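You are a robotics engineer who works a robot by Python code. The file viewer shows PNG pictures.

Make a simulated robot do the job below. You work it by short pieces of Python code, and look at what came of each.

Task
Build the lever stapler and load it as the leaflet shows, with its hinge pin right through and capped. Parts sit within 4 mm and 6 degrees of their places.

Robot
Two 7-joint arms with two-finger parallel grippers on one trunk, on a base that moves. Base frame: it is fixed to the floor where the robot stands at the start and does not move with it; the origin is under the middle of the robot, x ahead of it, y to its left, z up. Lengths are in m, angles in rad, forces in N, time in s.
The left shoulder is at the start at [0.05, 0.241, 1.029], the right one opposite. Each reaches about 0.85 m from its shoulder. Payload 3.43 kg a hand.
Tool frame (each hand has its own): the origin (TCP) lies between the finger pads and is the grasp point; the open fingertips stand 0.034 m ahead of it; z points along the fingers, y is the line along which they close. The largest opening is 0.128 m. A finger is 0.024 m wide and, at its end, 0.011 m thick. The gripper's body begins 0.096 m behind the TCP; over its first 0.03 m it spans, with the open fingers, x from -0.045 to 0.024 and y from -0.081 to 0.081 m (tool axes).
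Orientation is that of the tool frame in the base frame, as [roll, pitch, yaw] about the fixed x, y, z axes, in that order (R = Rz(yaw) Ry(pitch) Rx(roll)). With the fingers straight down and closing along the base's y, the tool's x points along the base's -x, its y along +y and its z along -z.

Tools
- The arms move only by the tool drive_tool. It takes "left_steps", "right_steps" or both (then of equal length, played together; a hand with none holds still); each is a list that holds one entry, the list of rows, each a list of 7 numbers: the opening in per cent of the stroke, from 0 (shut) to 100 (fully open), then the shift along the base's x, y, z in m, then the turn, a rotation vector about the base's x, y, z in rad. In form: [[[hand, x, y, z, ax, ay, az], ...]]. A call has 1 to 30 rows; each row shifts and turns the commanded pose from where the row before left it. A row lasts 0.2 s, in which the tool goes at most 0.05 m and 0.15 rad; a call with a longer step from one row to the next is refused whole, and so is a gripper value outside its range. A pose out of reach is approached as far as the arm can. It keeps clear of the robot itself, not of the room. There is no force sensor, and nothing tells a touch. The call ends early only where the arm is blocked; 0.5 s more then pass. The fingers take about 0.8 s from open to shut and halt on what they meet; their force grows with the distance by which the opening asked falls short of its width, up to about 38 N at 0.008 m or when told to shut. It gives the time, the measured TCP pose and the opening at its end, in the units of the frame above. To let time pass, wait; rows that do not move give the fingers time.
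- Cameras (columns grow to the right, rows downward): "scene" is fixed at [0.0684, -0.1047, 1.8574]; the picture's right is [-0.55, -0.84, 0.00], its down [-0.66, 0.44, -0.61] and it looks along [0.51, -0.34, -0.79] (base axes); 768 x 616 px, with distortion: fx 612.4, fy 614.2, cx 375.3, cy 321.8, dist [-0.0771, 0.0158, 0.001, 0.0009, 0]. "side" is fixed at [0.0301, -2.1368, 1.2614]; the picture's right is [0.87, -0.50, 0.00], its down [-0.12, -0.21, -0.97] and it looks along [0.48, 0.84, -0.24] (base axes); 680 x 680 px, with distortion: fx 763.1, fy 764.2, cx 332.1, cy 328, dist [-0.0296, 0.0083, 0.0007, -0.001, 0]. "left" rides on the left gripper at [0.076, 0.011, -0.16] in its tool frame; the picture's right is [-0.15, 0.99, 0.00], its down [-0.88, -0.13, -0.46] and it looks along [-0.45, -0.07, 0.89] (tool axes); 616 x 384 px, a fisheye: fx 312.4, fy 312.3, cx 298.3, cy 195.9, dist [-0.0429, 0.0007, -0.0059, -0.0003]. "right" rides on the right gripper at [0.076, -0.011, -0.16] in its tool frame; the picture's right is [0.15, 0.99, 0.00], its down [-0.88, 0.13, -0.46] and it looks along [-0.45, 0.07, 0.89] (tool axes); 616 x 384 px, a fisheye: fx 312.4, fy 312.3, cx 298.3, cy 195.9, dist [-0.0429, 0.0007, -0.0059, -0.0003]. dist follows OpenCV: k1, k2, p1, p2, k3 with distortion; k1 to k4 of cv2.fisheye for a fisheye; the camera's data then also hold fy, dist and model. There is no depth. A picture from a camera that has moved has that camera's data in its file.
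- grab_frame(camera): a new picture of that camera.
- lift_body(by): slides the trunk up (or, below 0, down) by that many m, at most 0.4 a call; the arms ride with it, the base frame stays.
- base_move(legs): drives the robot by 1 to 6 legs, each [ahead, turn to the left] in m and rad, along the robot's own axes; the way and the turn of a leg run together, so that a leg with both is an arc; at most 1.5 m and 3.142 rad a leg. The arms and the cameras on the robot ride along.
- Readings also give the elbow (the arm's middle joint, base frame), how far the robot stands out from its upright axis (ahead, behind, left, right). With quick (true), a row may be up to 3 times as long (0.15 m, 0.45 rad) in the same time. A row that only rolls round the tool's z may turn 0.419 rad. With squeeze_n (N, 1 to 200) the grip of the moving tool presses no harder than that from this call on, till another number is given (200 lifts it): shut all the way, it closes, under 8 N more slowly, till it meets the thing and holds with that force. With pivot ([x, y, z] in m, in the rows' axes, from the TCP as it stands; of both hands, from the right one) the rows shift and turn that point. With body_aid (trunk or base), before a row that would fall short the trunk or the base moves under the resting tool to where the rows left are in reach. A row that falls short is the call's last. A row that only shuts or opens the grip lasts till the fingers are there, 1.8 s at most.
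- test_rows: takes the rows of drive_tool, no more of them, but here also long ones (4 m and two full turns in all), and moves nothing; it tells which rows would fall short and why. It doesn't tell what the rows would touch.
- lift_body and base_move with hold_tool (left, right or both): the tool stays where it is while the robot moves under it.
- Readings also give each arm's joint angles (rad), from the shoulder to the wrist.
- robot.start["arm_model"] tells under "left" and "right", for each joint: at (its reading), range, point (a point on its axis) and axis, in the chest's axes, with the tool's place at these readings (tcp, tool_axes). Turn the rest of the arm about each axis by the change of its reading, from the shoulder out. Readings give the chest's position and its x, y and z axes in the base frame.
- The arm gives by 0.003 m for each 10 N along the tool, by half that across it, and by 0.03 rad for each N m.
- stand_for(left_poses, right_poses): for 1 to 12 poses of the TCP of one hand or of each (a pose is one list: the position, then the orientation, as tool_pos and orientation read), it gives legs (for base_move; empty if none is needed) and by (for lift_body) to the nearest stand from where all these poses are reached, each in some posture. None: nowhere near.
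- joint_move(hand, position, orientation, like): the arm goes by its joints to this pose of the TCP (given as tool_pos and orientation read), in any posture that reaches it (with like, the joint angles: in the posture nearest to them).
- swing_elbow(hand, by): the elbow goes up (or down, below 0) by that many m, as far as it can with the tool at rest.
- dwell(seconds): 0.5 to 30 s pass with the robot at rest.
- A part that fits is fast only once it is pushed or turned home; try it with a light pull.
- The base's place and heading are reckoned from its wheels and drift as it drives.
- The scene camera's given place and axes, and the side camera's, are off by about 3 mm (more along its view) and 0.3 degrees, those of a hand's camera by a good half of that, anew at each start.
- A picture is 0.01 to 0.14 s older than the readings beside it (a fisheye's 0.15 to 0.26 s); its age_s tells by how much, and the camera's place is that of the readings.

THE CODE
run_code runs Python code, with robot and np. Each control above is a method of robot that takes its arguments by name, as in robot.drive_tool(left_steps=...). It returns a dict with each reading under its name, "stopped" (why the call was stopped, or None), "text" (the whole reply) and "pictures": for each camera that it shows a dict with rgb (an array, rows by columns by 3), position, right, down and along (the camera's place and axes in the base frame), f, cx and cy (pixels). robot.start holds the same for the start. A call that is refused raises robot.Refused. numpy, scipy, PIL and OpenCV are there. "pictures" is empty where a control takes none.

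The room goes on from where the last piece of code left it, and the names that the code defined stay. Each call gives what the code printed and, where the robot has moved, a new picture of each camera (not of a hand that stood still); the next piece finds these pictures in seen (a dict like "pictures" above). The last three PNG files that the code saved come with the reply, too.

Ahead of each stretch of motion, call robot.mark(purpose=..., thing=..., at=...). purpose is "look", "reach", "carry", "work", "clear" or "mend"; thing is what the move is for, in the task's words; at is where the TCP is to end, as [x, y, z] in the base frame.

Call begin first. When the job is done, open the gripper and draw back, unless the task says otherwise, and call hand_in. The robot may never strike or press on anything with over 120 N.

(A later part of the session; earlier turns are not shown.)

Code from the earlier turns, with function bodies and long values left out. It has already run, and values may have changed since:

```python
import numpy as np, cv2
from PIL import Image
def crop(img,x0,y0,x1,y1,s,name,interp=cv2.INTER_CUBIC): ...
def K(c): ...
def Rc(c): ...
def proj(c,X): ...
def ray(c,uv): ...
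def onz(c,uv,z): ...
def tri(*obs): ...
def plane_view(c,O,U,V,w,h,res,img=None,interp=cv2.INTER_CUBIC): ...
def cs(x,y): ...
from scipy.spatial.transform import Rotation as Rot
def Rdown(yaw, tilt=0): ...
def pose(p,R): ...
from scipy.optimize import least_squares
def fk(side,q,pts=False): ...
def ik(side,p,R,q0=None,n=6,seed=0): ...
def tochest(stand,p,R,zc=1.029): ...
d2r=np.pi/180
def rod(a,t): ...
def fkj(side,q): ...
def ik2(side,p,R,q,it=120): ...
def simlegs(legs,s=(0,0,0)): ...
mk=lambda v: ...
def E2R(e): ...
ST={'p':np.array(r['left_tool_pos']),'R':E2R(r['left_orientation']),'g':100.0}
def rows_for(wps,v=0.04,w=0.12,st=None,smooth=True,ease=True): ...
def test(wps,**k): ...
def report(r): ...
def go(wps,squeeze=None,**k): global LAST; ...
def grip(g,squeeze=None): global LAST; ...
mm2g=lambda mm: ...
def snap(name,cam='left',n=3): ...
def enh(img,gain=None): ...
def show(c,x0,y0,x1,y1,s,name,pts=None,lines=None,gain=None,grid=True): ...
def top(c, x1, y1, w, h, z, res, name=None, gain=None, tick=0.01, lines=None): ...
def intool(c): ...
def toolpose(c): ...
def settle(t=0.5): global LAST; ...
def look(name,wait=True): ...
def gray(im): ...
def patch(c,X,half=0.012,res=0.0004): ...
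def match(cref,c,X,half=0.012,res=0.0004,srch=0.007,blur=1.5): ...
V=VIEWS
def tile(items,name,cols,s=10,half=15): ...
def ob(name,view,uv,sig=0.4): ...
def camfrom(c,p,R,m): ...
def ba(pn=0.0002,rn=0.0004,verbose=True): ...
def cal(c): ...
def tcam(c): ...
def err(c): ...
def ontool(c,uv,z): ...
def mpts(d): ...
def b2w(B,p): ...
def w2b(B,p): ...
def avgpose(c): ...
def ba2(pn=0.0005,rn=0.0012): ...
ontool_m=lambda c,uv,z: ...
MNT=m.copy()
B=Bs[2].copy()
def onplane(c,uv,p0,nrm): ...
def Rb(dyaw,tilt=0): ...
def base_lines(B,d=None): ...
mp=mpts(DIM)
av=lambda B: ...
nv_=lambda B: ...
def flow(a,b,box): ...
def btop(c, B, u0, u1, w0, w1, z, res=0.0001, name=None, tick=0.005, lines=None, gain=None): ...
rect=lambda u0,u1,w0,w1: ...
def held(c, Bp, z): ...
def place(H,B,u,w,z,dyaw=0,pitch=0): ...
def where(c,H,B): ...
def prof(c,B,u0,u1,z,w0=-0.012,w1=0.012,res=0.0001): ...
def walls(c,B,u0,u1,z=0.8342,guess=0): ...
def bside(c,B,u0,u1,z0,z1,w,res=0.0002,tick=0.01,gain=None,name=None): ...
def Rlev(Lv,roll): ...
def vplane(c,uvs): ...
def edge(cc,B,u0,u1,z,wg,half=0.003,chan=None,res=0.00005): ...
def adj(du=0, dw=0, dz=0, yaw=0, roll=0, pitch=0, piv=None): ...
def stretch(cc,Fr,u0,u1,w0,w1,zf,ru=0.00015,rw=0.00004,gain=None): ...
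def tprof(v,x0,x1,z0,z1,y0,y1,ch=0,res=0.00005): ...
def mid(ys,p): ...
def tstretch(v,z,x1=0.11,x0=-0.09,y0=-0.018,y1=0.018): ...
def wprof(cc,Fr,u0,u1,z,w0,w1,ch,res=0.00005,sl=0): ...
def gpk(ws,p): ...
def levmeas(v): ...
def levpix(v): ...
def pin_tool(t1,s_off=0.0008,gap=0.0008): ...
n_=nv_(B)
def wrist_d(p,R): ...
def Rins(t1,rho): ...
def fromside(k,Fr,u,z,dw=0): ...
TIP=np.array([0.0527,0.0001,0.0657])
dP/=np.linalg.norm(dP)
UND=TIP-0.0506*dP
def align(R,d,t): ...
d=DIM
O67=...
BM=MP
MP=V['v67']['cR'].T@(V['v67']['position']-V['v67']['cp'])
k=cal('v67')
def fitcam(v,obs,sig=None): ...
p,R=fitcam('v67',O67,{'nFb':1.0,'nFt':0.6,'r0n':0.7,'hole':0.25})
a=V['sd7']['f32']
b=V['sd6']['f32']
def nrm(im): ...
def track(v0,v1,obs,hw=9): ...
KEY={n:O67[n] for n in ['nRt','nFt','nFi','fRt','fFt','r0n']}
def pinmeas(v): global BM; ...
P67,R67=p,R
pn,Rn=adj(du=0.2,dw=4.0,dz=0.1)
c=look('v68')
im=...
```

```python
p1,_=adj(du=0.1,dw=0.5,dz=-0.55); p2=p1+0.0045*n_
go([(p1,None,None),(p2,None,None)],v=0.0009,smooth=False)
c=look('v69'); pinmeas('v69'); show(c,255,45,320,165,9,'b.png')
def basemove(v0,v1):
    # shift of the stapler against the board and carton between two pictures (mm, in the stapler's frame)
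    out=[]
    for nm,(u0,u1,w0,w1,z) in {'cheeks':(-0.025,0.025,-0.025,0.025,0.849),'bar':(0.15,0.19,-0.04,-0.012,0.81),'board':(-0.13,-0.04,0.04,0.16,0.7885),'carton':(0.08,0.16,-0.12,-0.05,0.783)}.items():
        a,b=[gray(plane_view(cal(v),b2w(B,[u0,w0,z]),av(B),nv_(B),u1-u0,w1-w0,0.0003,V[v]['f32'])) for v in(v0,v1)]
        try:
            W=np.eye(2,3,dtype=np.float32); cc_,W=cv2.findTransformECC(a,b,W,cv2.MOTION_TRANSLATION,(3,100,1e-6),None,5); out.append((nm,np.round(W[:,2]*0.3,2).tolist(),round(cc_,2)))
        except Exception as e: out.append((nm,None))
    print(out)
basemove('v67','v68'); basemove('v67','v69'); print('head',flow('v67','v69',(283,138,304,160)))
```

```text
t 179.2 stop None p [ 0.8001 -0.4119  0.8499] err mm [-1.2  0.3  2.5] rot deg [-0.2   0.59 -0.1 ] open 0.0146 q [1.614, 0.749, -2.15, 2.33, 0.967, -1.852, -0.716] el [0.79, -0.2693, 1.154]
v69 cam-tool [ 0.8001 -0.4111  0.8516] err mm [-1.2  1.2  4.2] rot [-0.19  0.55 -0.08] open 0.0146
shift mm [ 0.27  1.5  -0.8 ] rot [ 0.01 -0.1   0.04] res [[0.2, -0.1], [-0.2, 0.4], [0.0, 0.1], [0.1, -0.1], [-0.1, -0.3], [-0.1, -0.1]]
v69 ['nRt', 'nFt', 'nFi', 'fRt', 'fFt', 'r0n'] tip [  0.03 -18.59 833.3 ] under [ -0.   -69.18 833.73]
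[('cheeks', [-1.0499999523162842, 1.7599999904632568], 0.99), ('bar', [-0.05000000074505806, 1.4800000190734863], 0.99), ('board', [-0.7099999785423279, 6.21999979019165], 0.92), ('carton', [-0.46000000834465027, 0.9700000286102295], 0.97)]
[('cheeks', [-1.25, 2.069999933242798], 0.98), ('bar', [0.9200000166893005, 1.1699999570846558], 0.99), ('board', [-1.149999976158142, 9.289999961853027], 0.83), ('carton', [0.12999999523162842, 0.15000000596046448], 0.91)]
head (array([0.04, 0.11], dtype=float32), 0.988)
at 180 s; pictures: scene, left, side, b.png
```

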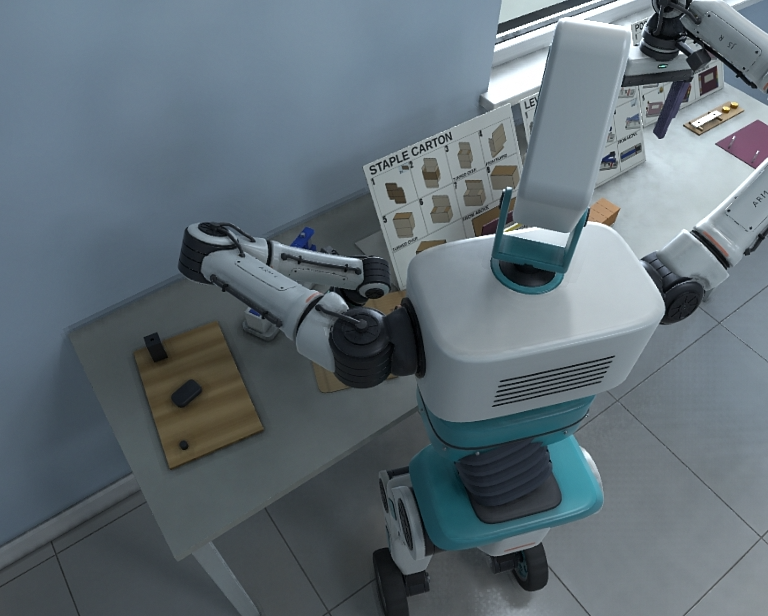

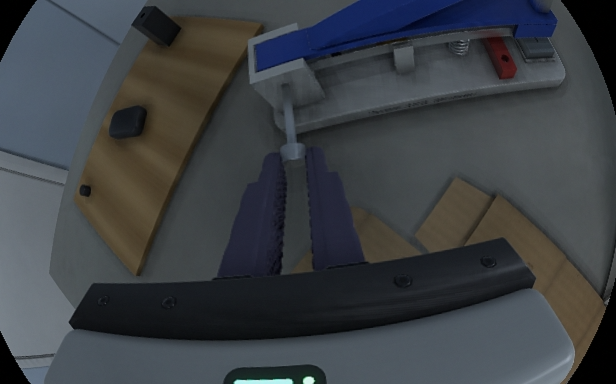

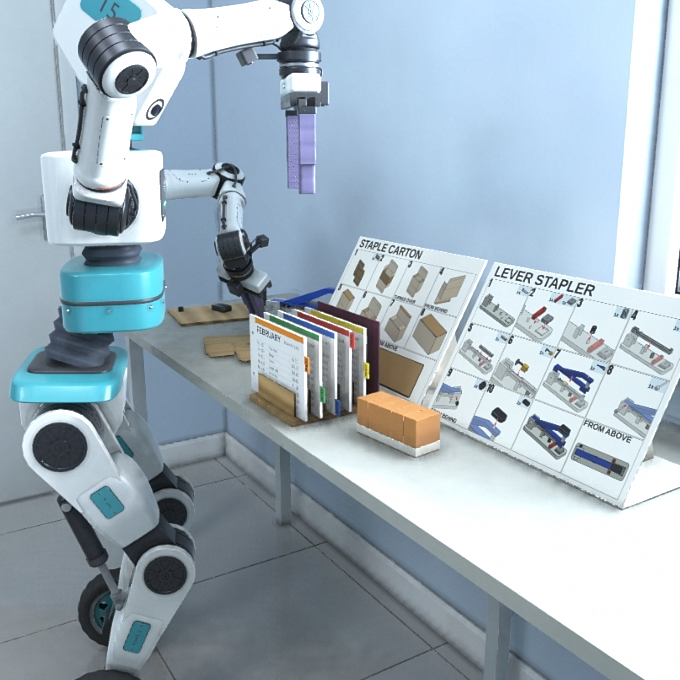

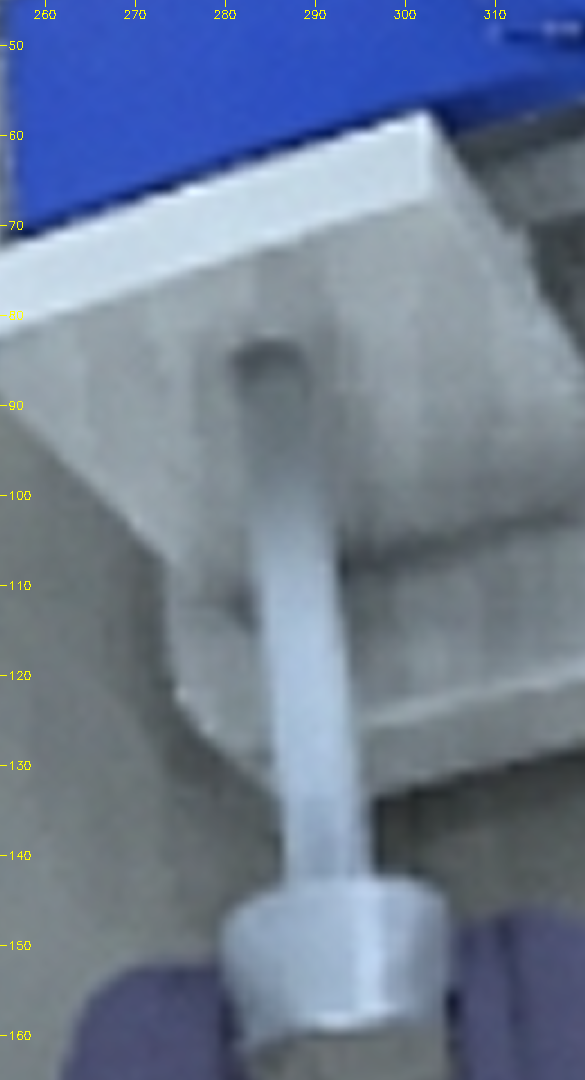

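```python
def fixedmove(tag):
    snap('sc'+tag,'scene',n=7); snap('sd'+tag,'side',n=7)
    out=[]
    for a,b,box in [('sc3','sc'+tag,(242,318,270,342)),('sc3','sc'+tag,(298,224,320,238)),('sd6','sd'+tag,(272,294,332,306))]:
        try: out.append(flow(a,b,box))
        except Exception: out.append(None)
    print('scene rear, scene nose, side:',out)
fixedmove('a')
p1,_=adj(du=0.2,dw=13.0,dz=0.0)
go([(p1,None,None)],v=0.0018)
c=look('v70'); pinmeas('v70'); show(c,235,35,335,165,8,'b.png'); fixedmove('b'); print('head',flow('v67','v70',(283,138,304,160)))
```

```text
scene rear, scene nose, side: [(array([-1.3 ,  0.41], dtype=float32), 0.85), (array([-0.03,  0.  ], dtype=float32), 0.998), (array([0.24, 0.07], dtype=float32), 0.979)]
t 181.6 stop None p [ 0.8113 -0.4046  0.8486] err mm [-1.6  1.7  1.2] rot deg [-0.06  0.1  -0.16] open 0.0146 q [1.627, 0.777, -2.162, 2.311, 0.946, -1.831, -0.756] el [0.7885, -0.2601, 1.1526]
v70 cam-tool [ 0.8115 -0.4049  0.8501] err mm [-1.4  1.4  2.8] rot [-0.07  0.12 -0.11] open 0.0146
shift mm [-0.26  0.96  0.07] rot [ 0.05 -0.07 -0.06] res [[0.3, -0.2], [-0.4, 0.4], [-0.0, 0.1], [-0.2, -0.0], [0.4, -0.3], [-0.1, -0.1]]
v70 ['nRt', 'nFt', 'nFi', 'fRt', 'fFt', 'r0n'] tip [ -0.2  -6.1 833.3] under [ -0.35 -56.7  833.35]
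scene rear, scene nose, side: [(array([-0.39,  1.93], dtype=float32), 0.644), (array([ 0.22, -0.03], dtype=float32), 0.952), (array([0.07, 0.13], dtype=float32), 0.982)]
head (array([-0.18, -0.65], dtype=float32), 0.942)
at 182 s; pictures: scene, left, side, b.png
```

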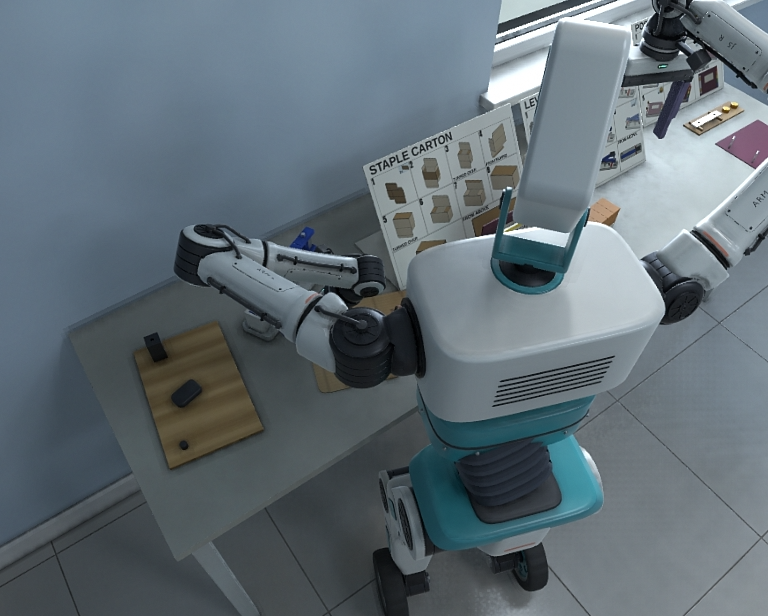

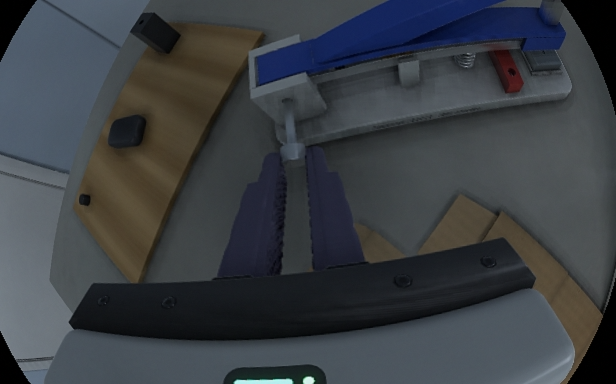

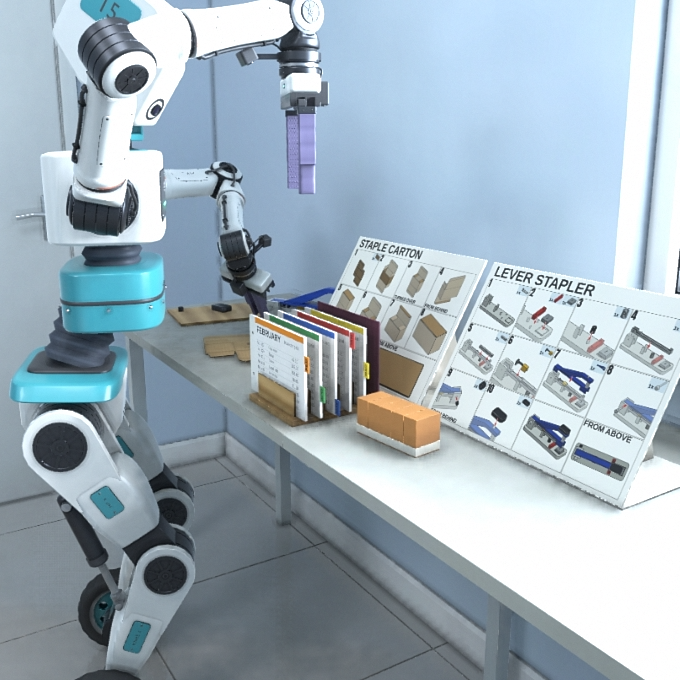

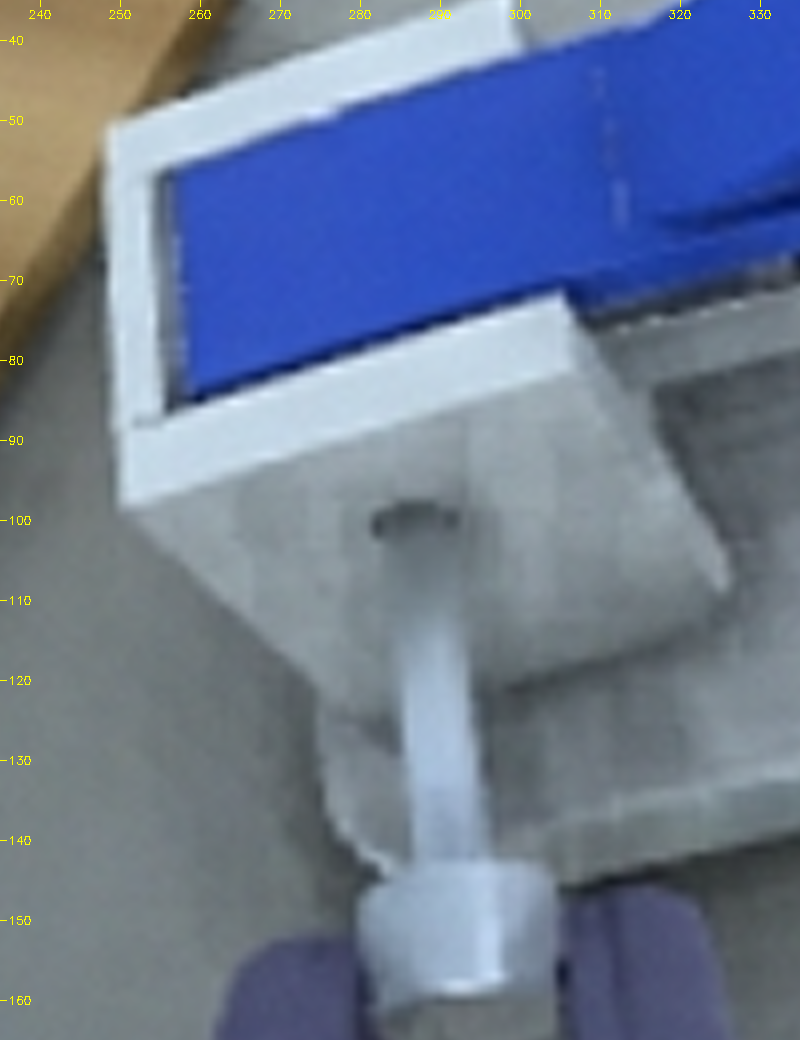

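```python
p1,_=adj(du=0.3,dw=23.0,dz=0.0)
go([(p1,None,None)],v=0.0025)
c=look('v71')
def pinmeas2(v,prev):
    # cheek's top corners found by matching rectified pictures
    a,b=[gray(plane_view(cal(x),b2w(B,[-0.026,-0.018,0.849]),av(B),nv_(B),0.052,0.046,0.0002,V[x]['f32'])) for x in(prev,v)]
    W=np.eye(2,3,dtype=np.float32); cc_,W=cv2.findTransformECC(a,b,W,cv2.MOTION_EUCLIDEAN,(3,200,1e-6),None,5)
    ctr=np.array([130,90,1.]); sh=(W@ctr-ctr[:2])*0.2; print(v,'base shift in picture',np.round(sh,2),'turn',round(np.arcsin(W[1,0])/d2r,2),round(cc_,3))
try: pinmeas('v71')
except Exception as e: print(e)
pinmeas2('v71','v70')
print('tip by camera pose',np.round(w2b(B,c['cp']+c['cR']@TIP)*1e3,1), np.round(w2b(B,V['v70']['cp']+V['v70']['cR']@TIP)*1e3,1))
show(c,235,55,335,175,8,'b.png'); fixedmove('c')
```

```text
t 184.6 stop None p [ 0.8315 -0.3931  0.8488] err mm [-1.8  2.6  1.4] rot deg [-0.13  0.5  -0.06] open 0.0146 q [1.655, 0.834, -2.178, 2.274, 0.92, -1.784, -0.845] el [0.7771, -0.2424, 1.1604]
v71 cam-tool [ 0.8327 -0.3937  0.8494] err mm [-0.6  2.   2.1] rot [-0.17  0.43 -0.03] open 0.0146
shift mm [-0.95 -0.11  0.31] rot [ 0.19 -0.2   0.06] res [[0.1, -0.8], [0.3, 2.3], [-0.0, -0.9], [-0.3, -0.6], [-0.3, -0.4]]
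v71 ['nRt', 'nFt', 'nFi', 'fFt', 'r0n'] tip [ -0.11  16.45 833.15] under [ -0.09 -34.15 833.33]
v71 base shift in picture [ 0.4  -0.06] turn -0.06 0.965
tip by camera pose [  0.9  17.5 832.8] [  0.8  -6.3 833.9]
scene rear, scene nose, side: [(array([0.65, 1.98], dtype=float32), 0.336), (array([ 0.33, -0.05], dtype=float32), 0.912), (array([0.33, 0.09], dtype=float32), 0.945)]
at 185 s; pictures: scene, left, side, b.png
```

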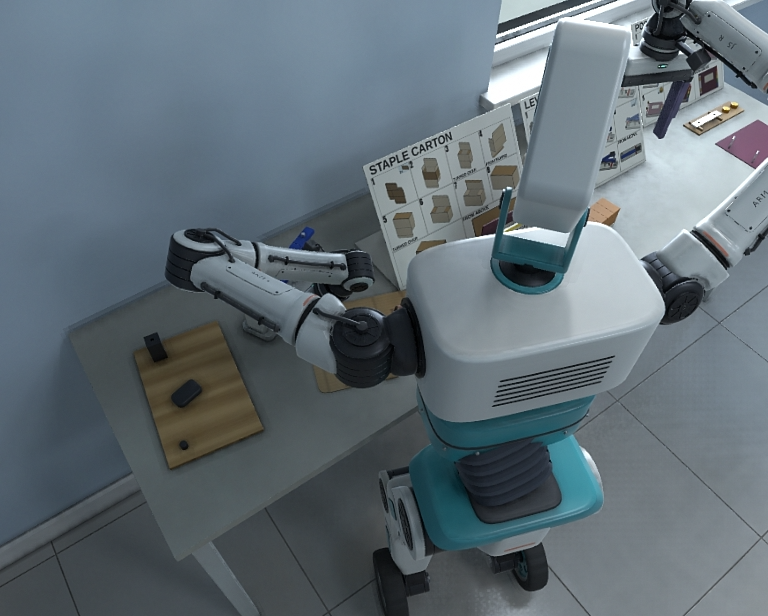

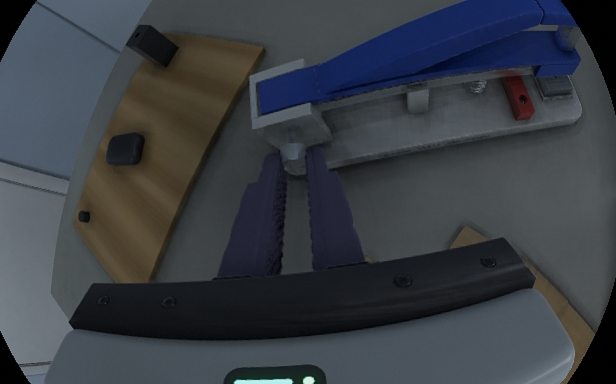

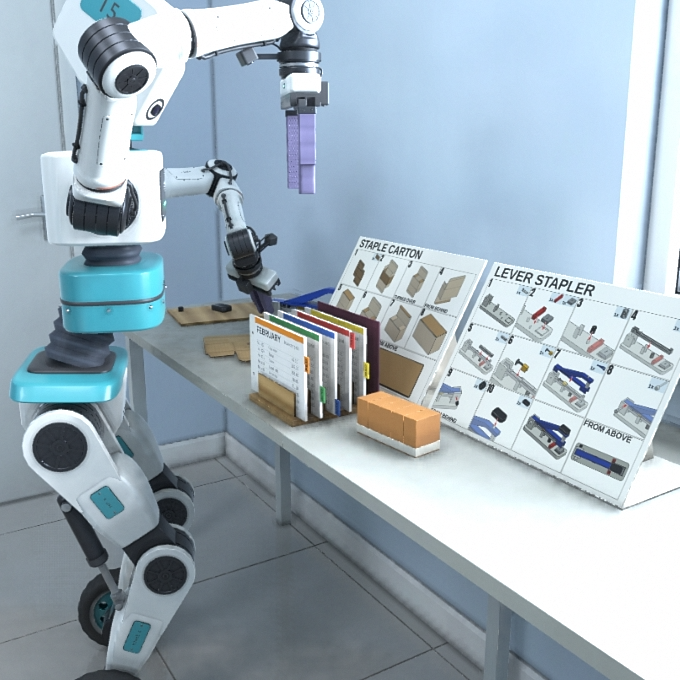

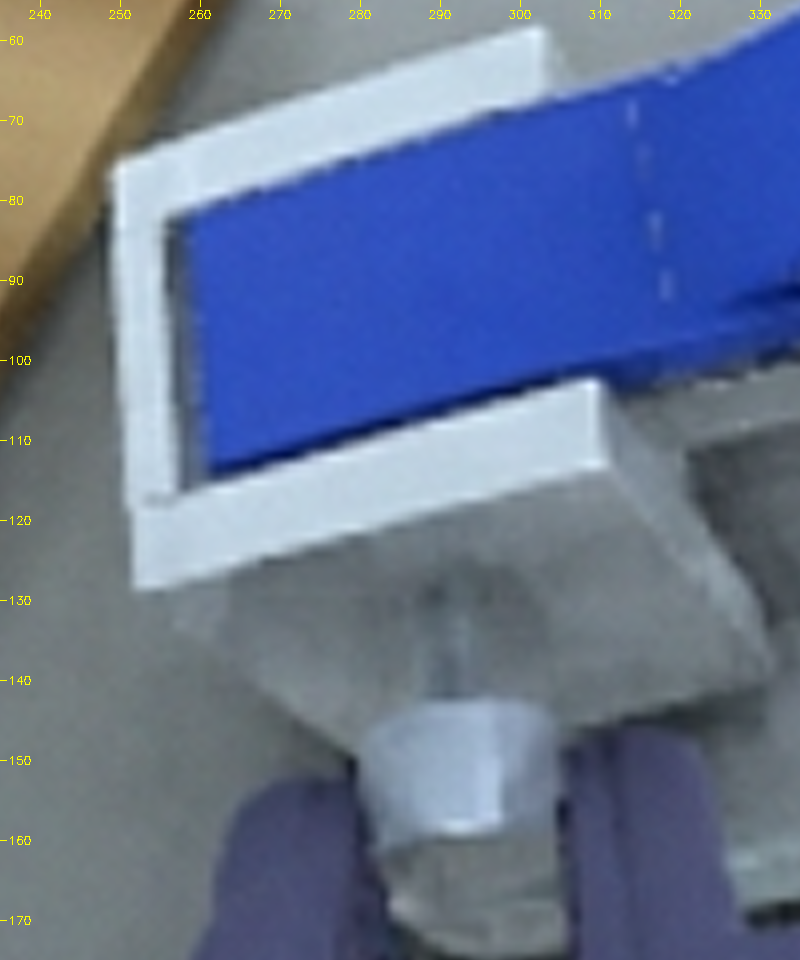

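```python
robot.mark(purpose='work',thing='hinge pin',at=list(map(float,ST['p']+0.0135*n_)))
p1,_=adj(du=0.1,dw=13.5,dz=0.0)
go([(p1,None,None)],v=0.002)
c=look('v72'); pinmeas2('v72','v71')
print('under by camera pose',np.round(w2b(B,c['cp']+c['cR']@UND)*1e3,1),'reading',np.round(w2b(B,c['tp']+c['tR']@UND)*1e3,1))
show(c,235,65,335,185,8,'b.png')
btop(cal('v72'),B,-0.035,0.035,-0.045,0.035,0.849,res=0.0001,name='a.png')
```

```text
t 186.9 stop None p [ 0.8426 -0.3886  0.8489] err mm [-2.6  0.8  1.5] rot deg [-0.16  0.61 -0.18] open 0.0146 q [1.667, 0.862, -2.185, 2.25, 0.906, -1.758, -0.892] el [0.7779, -0.237, 1.1609]
v72 cam-tool [ 0.8422 -0.3876  0.8502] err mm [-3.1  1.8  2.8] rot [-0.18  0.57  0.07] open 0.0146
v72 base shift in picture [-1.43 -0.57] turn 0.2 0.981
under by camera pose [ -0.1 -21.9 833.9] reading [  1.1 -21.9 832.6]
at 187 s; pictures: scene, left, side, b.png, a.png
```

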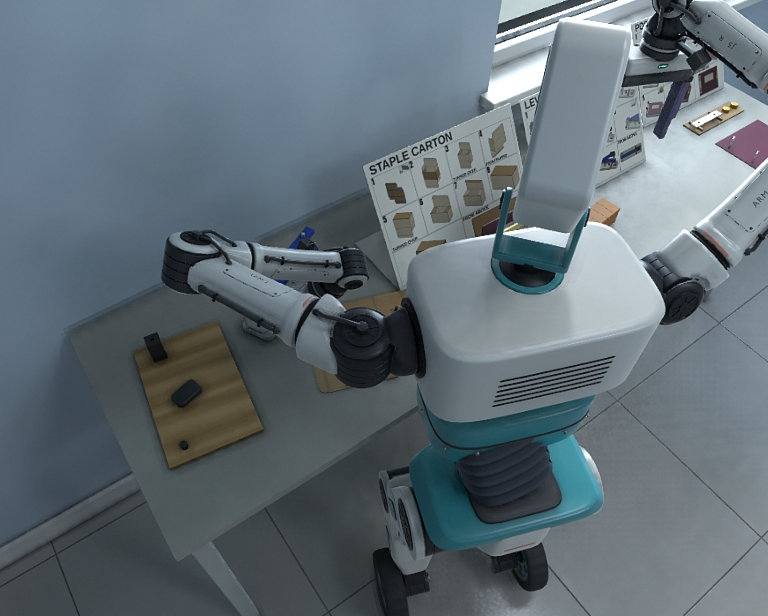

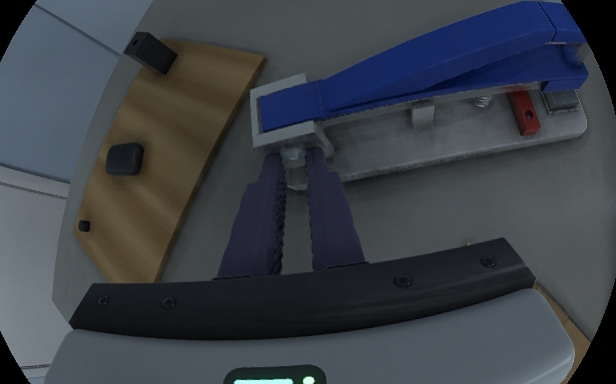

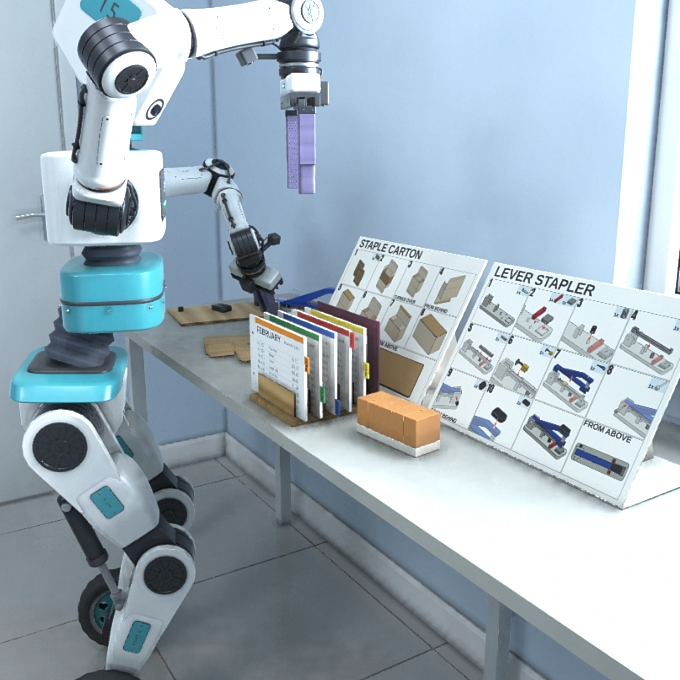

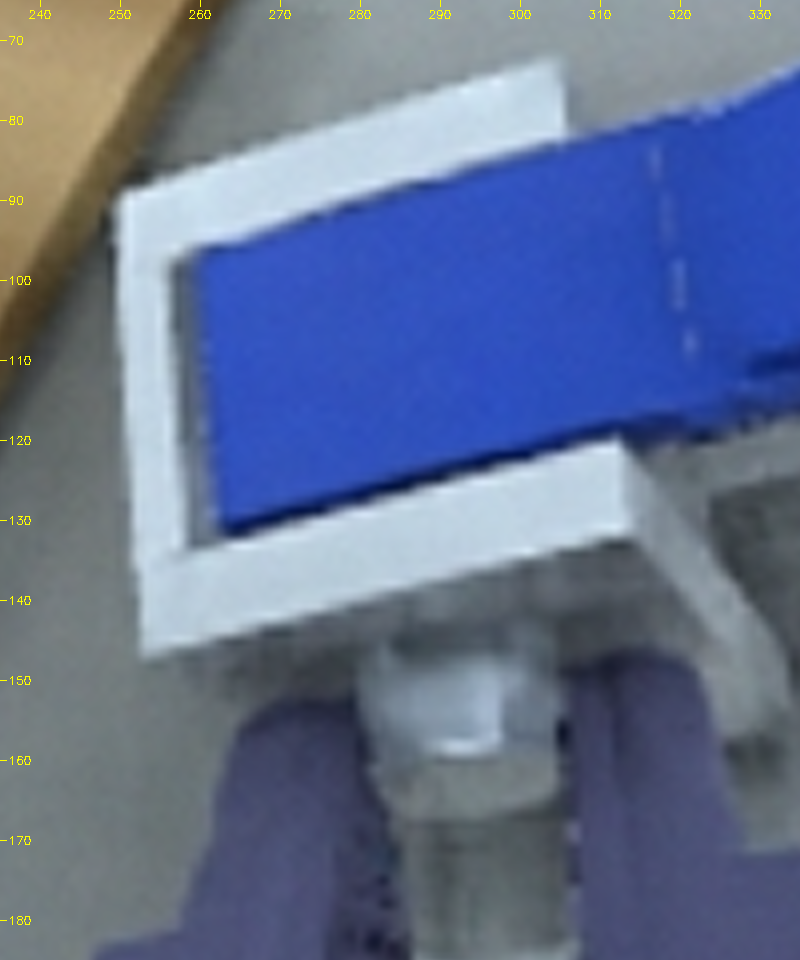

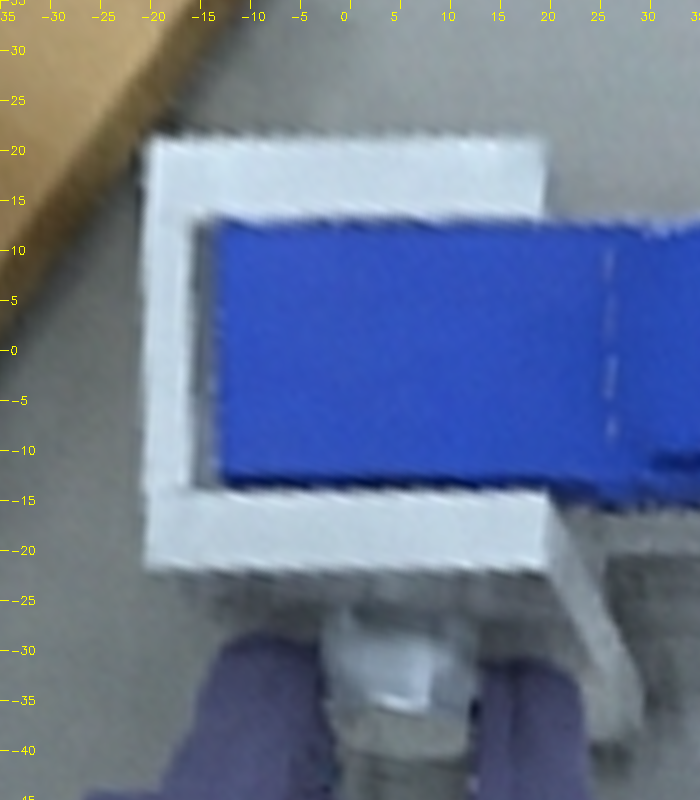

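```python
p1,_=adj(dw=2.0)
go([(p1,None,None)],v=0.001)
c=look('v73'); pinmeas2('v73','v72')
print('under by camera pose',np.round(w2b(B,c['cp']+c['cR']@UND)*1e3,1),'reading',np.round(w2b(B,c['tp']+c['tR']@UND)*1e3,1))
for nm,box in {'cheeks':(244,66,330,138),'pad':(98,135,152,182),'holder':(118,26,185,80),'bar':(500,85,590,140),'head':(283,144,304,163)}.items(): print(nm,flow('v72','v73',box))
show(c,235,65,335,185,8,'b.png')
```

```text
t 188.4 stop None p [ 0.8439 -0.3862  0.8487] err mm [-3.1  2.3  1.3] rot deg [-0.16  0.61 -0.18] open 0.0146 q [1.669, 0.867, -2.187, 2.246, 0.904, -1.754, -0.899] el [0.7743, -0.2347, 1.162]
v73 cam-tool [ 0.8448 -0.3865  0.8485] err mm [-2.2  1.9  1.1] rot [-0.25  0.64  0.  ] open 0.0146
v73 base shift in picture [1.46 1.79] turn -0.42 0.989
under by camera pose [  0.2 -19.  832.1] reading [ -0.4 -19.6 832.4]
cheeks (array([ 0.4 , -0.04], dtype=float32), 0.992)
pad (array([0.09, 1.54], dtype=float32), 0.997)
holder (array([-0.1 ,  0.98], dtype=float32), 0.998)
bar (array([0.87, 2.26], dtype=float32), 0.985)
head (array([0.08, 0.02], dtype=float32), 0.998)
at 189 s; pictures: scene, side, b.png
```

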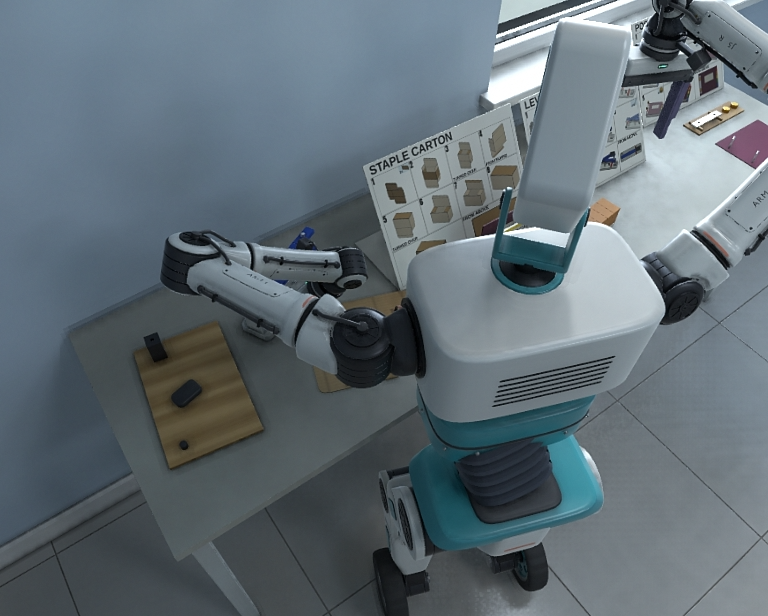

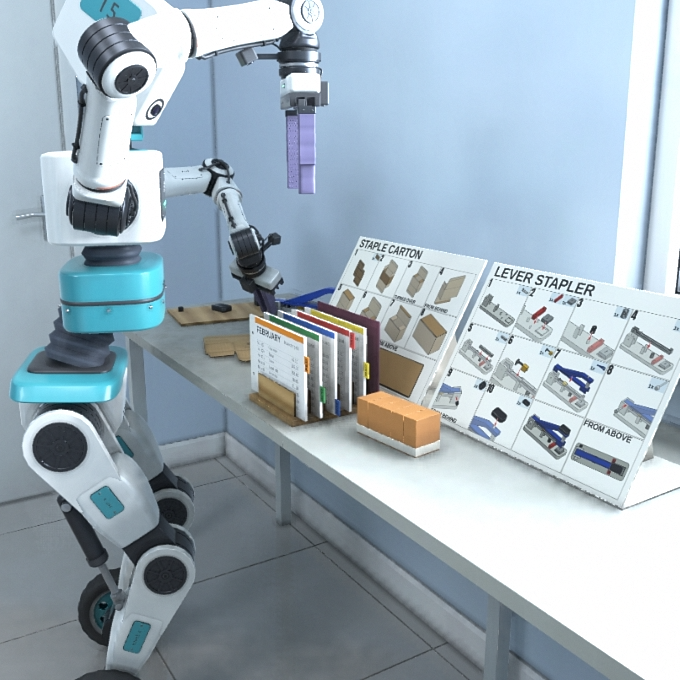

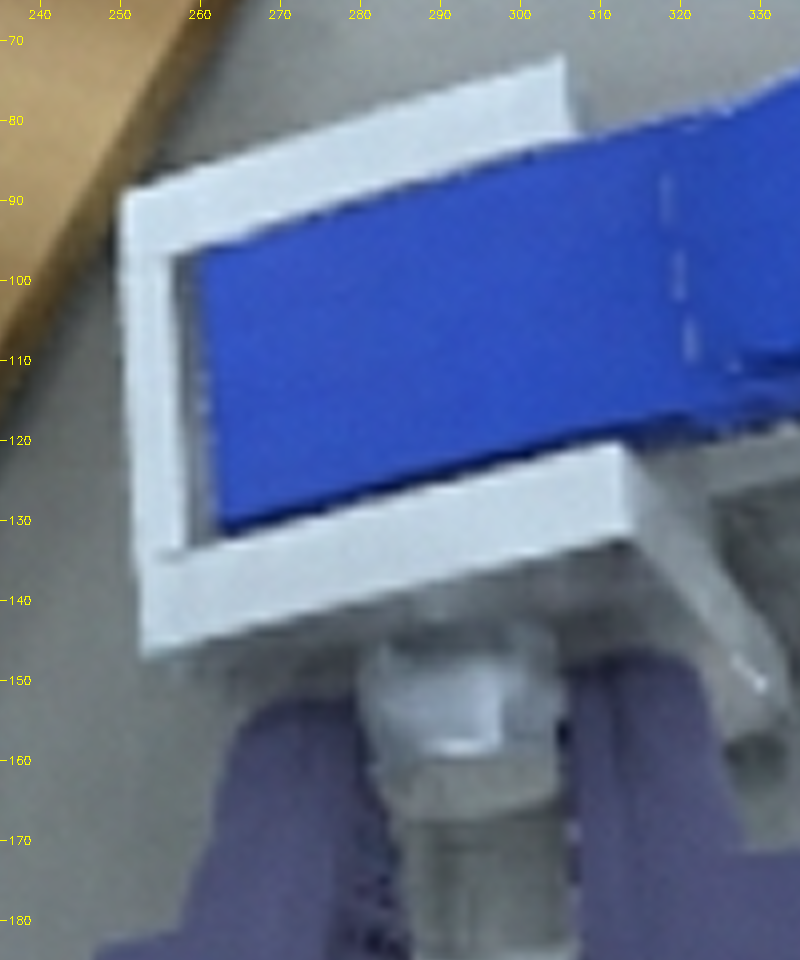

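```python
p1,_=adj(dw=-2.5)
go([(p1,None,None)],v=0.0012)
c=look('v74')
for nm,box in {'cheeks':(244,66,330,138),'pad':(98,135,152,182),'holder':(118,26,185,80),'bar':(500,85,590,140),'head':(283,144,304,163)}.items(): print(nm,flow('v73','v74',box))
show(c,235,65,335,185,8,'b.png')
```

```text
t 189.8 stop None p [ 0.844  -0.3862  0.8486] err mm [-0.8  3.5  1.2] rot deg [-0.09  0.39 -0.12] open 0.0146 q [1.667, 0.864, -2.185, 2.248, 0.902, -1.758, -0.894] el [0.7774, -0.2352, 1.1604]
v74 cam-tool [ 0.8442 -0.3867  0.8488] err mm [-0.6  3.   1.4] rot [-0.15  0.34 -0.05] open 0.0146
cheeks (array([ 0.08, -0.14], dtype=float32), 0.996)
pad (array([-0.11,  0.12], dtype=float32), 0.997)
holder (array([0.29, 0.28], dtype=float32), 0.991)
bar (array([-0.15,  0.21], dtype=float32), 0.992)
head (array([ 0.19, -0.26], dtype=float32), 0.967)
at 190 s; pictures: scene, side, b.png
```

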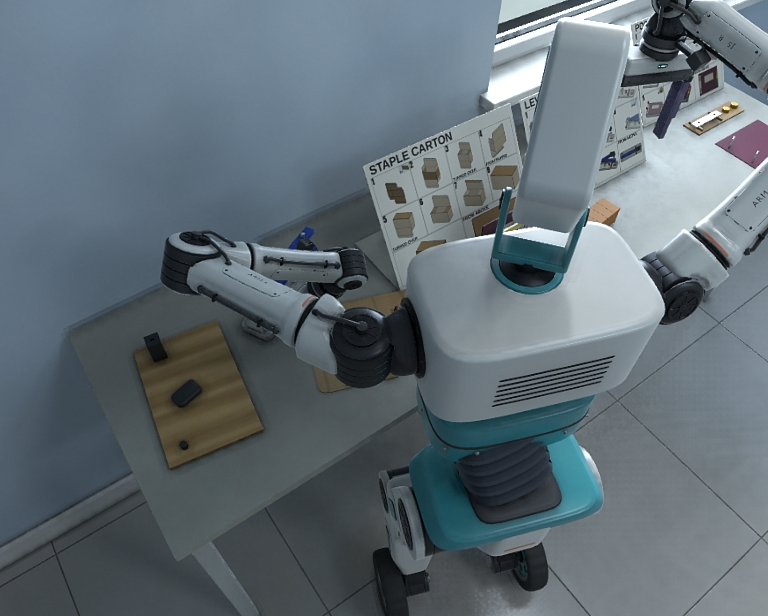

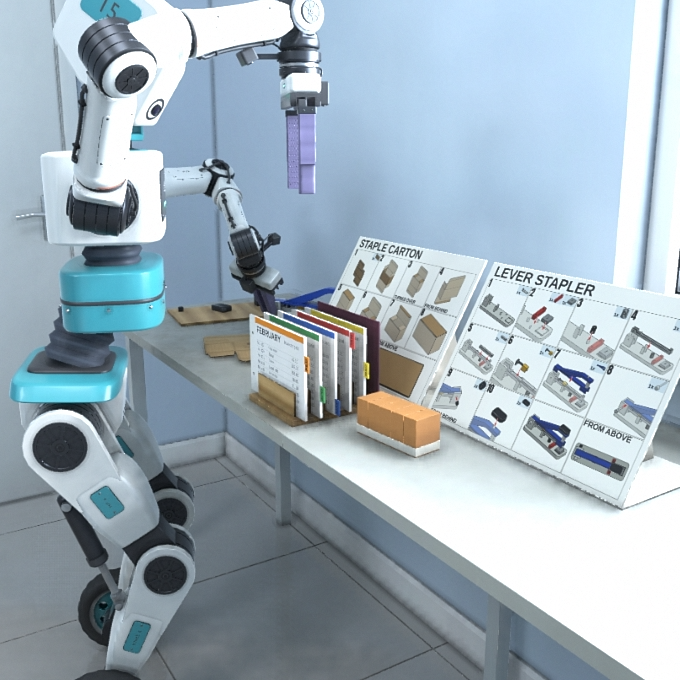

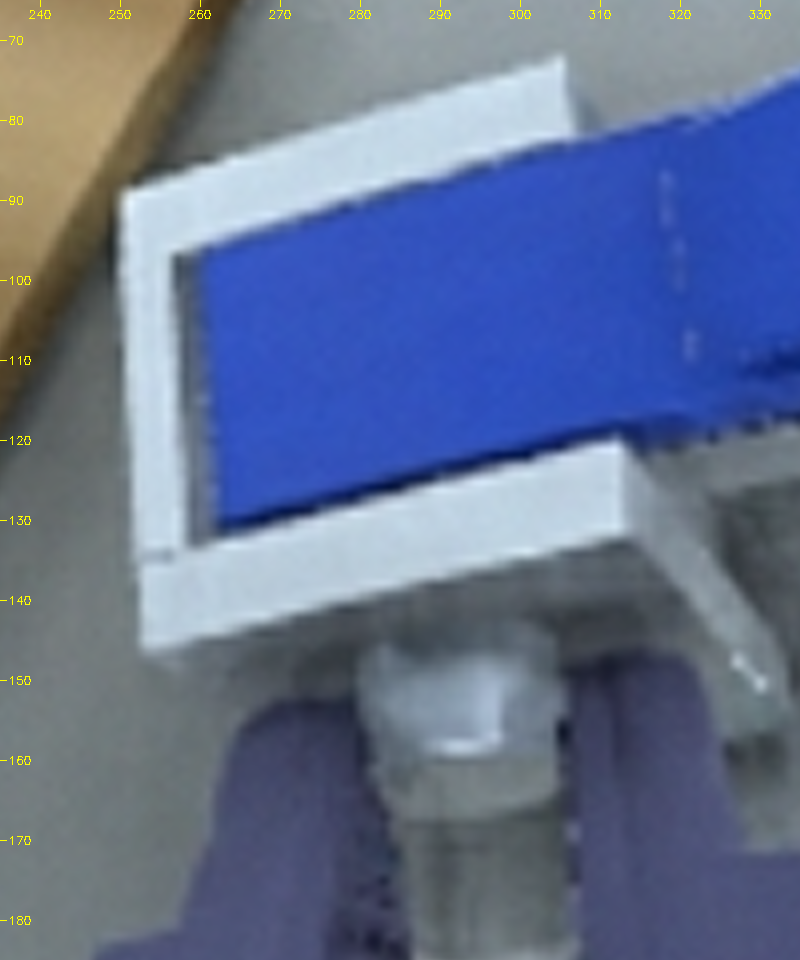

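```python
Cp=np.array([0.714,-0.094,0.797])
def gallery(P,maxd=0.40,hw=20,s=6,n=15,gain=3.0):
    TB={}
    for v in V:
        c=V[v]
        if c.get('model')!='fisheye' or not v.startswith('v'): continue
        k=cal(v); uv=proj(k,P)[0]; dist=np.linalg.norm(k['position']-P); x=(P-k['position'])@Rc(k).T
        if x[2]>0 and 25<uv[0]<595 and 8<uv[1]<255 and dist<maxd:
            d_=k['position']-P; TB[v]=(dist,uv,np.arcsin(d_[2]/dist)/d2r,np.arctan2(d_[1],d_[0])/d2r)
    ims=[]
    for v,(dist,uv,el,az_) in sorted(TB.items(),key=lambda t:t[1][0])[:n]:
        print(v,round(dist,3),np.round(uv),'el',round(el),'az',round(az_))
        x0,y0=int(uv[0])-hw,int(uv[1])-hw
        im=show(V[v],x0,y0,x0+2*hw,y0+2*hw,s,'t.png',gain=gain); cv2.putText(im,v,(2*hw*s-55,2*hw*s-8),0,0.6,(0,255,0),2); ims.append(im)
    while len(ims)%5: ims.append(ims[0]*0)
    return np.vstack([np.hstack(ims[i:i+5]) for i in range(0,len(ims),5)])
Image.fromarray(gallery(Cp,0.42,18,7)).save('a.png')
show(V['sd7'],170,295,235,320,18,'b.png')
show(V['sd1'],430,395,560,470,10,'c.png')
```

```text
v30 0.195 [330.  72.] el 83 az -170
v8 0.211 [447.   8.] el 62 az -93
v29 0.229 [326.  66.] el 84 az -167
v14 0.246 [512.  16.] el 50 az -62
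v7 0.251 [417.  17.] el 67 az -93
v37 0.272 [ 82. 170.] el 45 az 11
v18 0.273 [541.  37.] el 45 az -41
v13 0.281 [481.  12.] el 55 az -62
v17 0.294 [518.  32.] el 49 az -41
v36 0.294 [103. 155.] el 50 az 11
v21 0.306 [349. 251.] el 66 az -110
at 190 s; pictures: a.png, b.png, c.png
```

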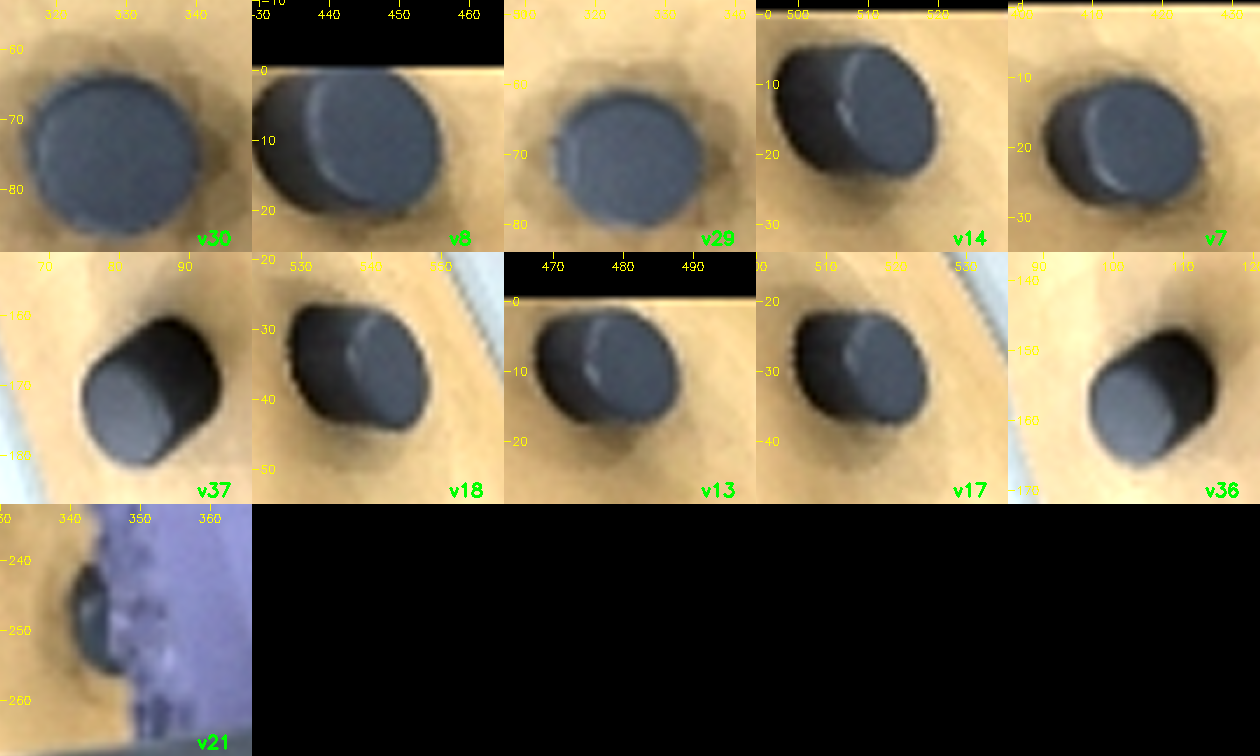

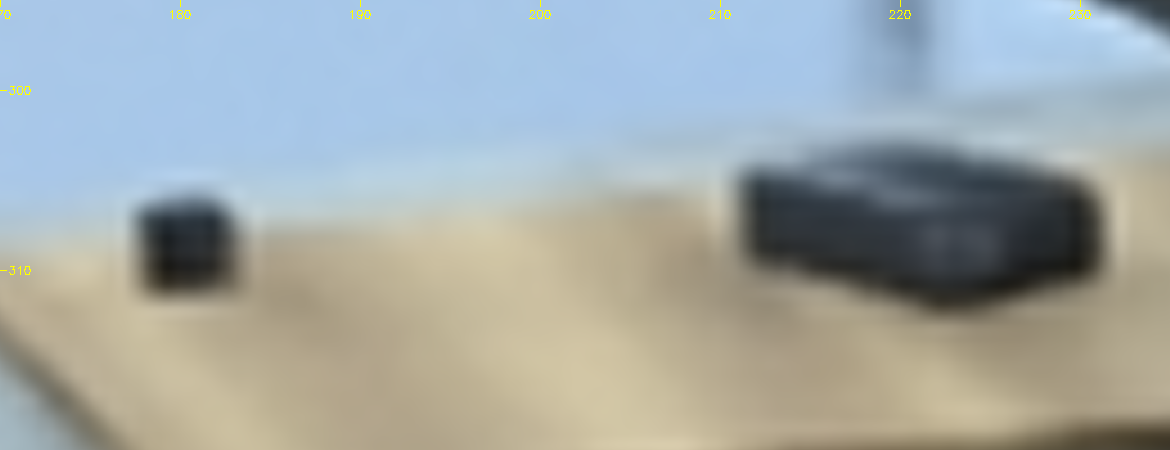

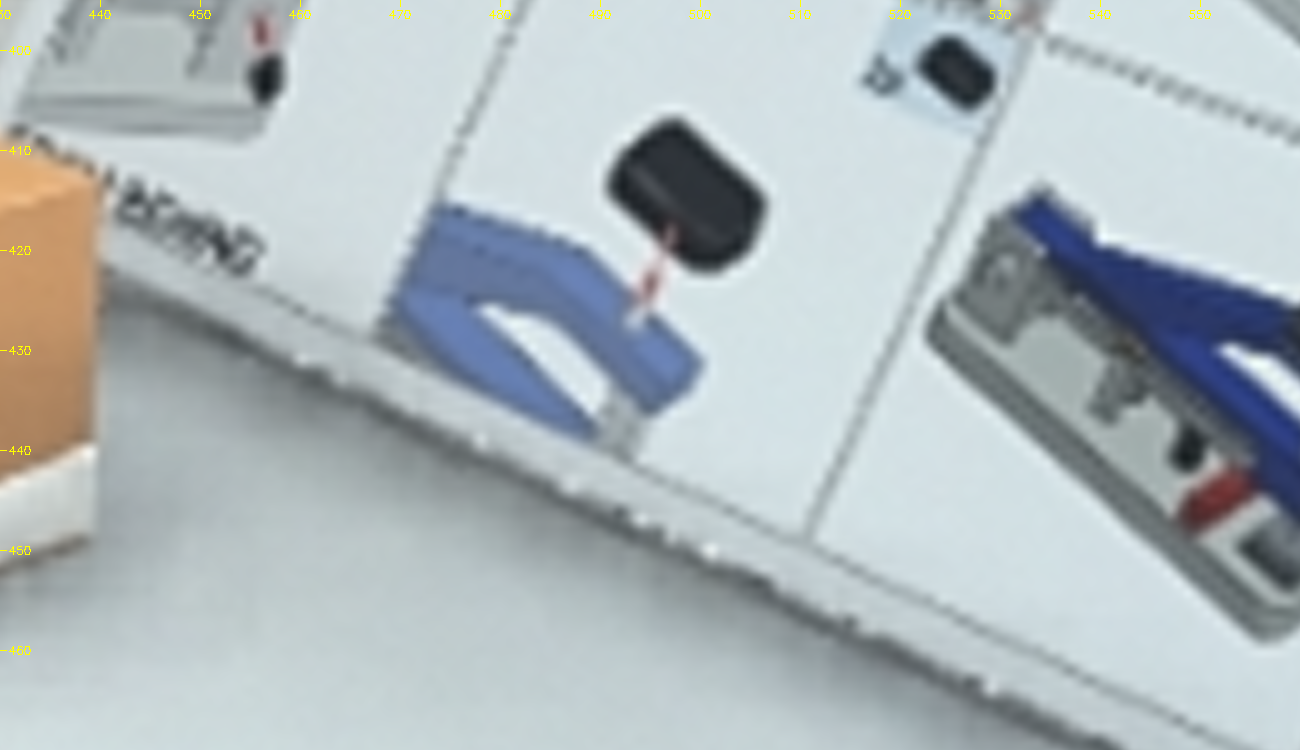

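```python
OC={'v30':(328.3,75.7),'v29':(324.7,71),'v14':(513,14),'v7':(417.3,19),'v37':(81.7,174.3),'v18':(542.5,36),'v13':(481.7,9.4),'v17':(519,29.5),'v36':(102.3,159.3),'v8':(446.8,9)}
CT,e=tri(*[(cal(v),uv) for v,uv in OC.items()]); print(CT,np.array(e).tolist())
ims=[]
for v in ['v14','v37','v18','v17','v36']:
    k=cal(v); d_=CT-k['position']; a_=np.arctan2(d_[1],d_[0]); F_=np.array([CT[0],CT[1],a_-np.pi/2])
    ims.append(bside(k,F_,-0.012,0.012,0.775,0.815,0,res=0.0001,gain=3.0,tick=0.005))
Image.fromarray(np.hstack(ims)).save('a.png')
B2=B+np.r_[0.002*n_[:2],-0.45*d2r]
n2=nv_(B2)
for t1,hd in [(60,-20),(60,0),(60,28),(55,0)]:
    Uc,dc=pin_tool(t1)
    Rp=Rdown(hd*d2r,t1*d2r); pp=np.array([CT[0],CT[1],0.7885])-Rp@Uc
    Rq=Rdown(B2[2]+np.pi/2,(t1-90)*d2r); assert np.allclose(Rq@dc,-n2,atol=1e-6)
    q0=b2w(B2,[0,0.035,0.8333])-Rq@Uc; q1=b2w(B2,[0,0.0214,0.8333])-Rq@Uc
    p1=ST['p']-0.03*ST['R'][:,2]+[0,0,0.02]
    wps=[(p1,None,None),(pp+[0,0,0.06],Rp,None),(pp,Rp,None),(pp+[0,0,0.06],Rp,None),(q0+[0,0,0.05],Rq,None),(q0,Rq,None),(q1,Rq,None)]
    rows,_=rows_for(wps,v=0.05,w=0.2)
    print(t1,hd,'turns',round(Rot.from_matrix(Rp@ST['R'].T).magnitude()/d2r),round(Rot.from_matrix(Rq@Rp.T).magnitude()/d2r),'wrist',round(wrist_d(pp,Rp),3),round(wrist_d(q0,Rq),3),q0-0.236*Rq[:,2],len(rows))
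    rows,_=rows_for(wps,v=0.07,w=0.26); print(len(rows),robot.test_rows(left_steps=[rows[:30]])['text'])
```

```text
[ 0.7146 -0.0969  0.8015] [[0.1, 0.5], [-0.5, -1.2], [-0.2, 1.1], [-1.1, -0.7], [-0.9, 0.4], [0.1, -0.6], [-0.3, 1.2], [0.1, 0.6], [-0.1, 0.2], [0.3, 0.3]]
60 -20 turns 160 99 wrist 0.412 0.567 [ 1.0495 -0.2732  1.0603] 29
22 left hand would fall short: row 4, 5, 6, 7, 8, 9, 10, 11, 19, 20, 21, 22 (row 4: joint 4 at its end (1 is at the shoulder); short by 0.025 m and 0.192 rad; another posture of the arm reaches the last pose; with body_aid the robot looks for a place from which the rows are in reach)
60 0 turns 173 93 wrist 0.348 0.567 [ 1.0495 -0.2732  1.0603] 29
23 left hand would fall short: row 4, 5, 6, 7, 8, 9, 10, 11, 12, 13, 14, 15, 16, 17 (row 4: joint 4 at its end (1 is at the shoulder); short by 0.024 m and 0.209 rad; another posture of the arm reaches the last pose; with body_aid the robot looks for a place from which the rows are in reach)
60 28 turns 169 90 wrist 0.273 0.567 [ 1.0495 -0.2732  1.0603] 29
22 left hand would fall short: row 5, 6, 7, 8, 9, 10, 11, 12, 13, 14, 15, 16, 17, 18, 19, 20, 21, 22 (row 5: joint 4 at its end (1 is at the shoulder); short by 0.015 m and 0.122 rad; another posture of the arm reaches the last pose; with body_aid the robot looks for a place from which the rows are in reach)
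55 0 turns 172 93 wrist 0.336 0.588 [ 1.0666 -0.2642  1.0468] 29
23 left hand would fall short: row 4, 5, 6, 7, 8, 9, 10, 11, 12, 13, 14, 15, 16, 17 (row 4: joint 4 at its end (1 is at the shoulder); short by 0.019 m and 0.157 rad; another posture of the arm reaches the last pose; with body_aid the robot looks for a place from which the rows are in reach)
at 190 s; pictures: scene, side, a.png
```

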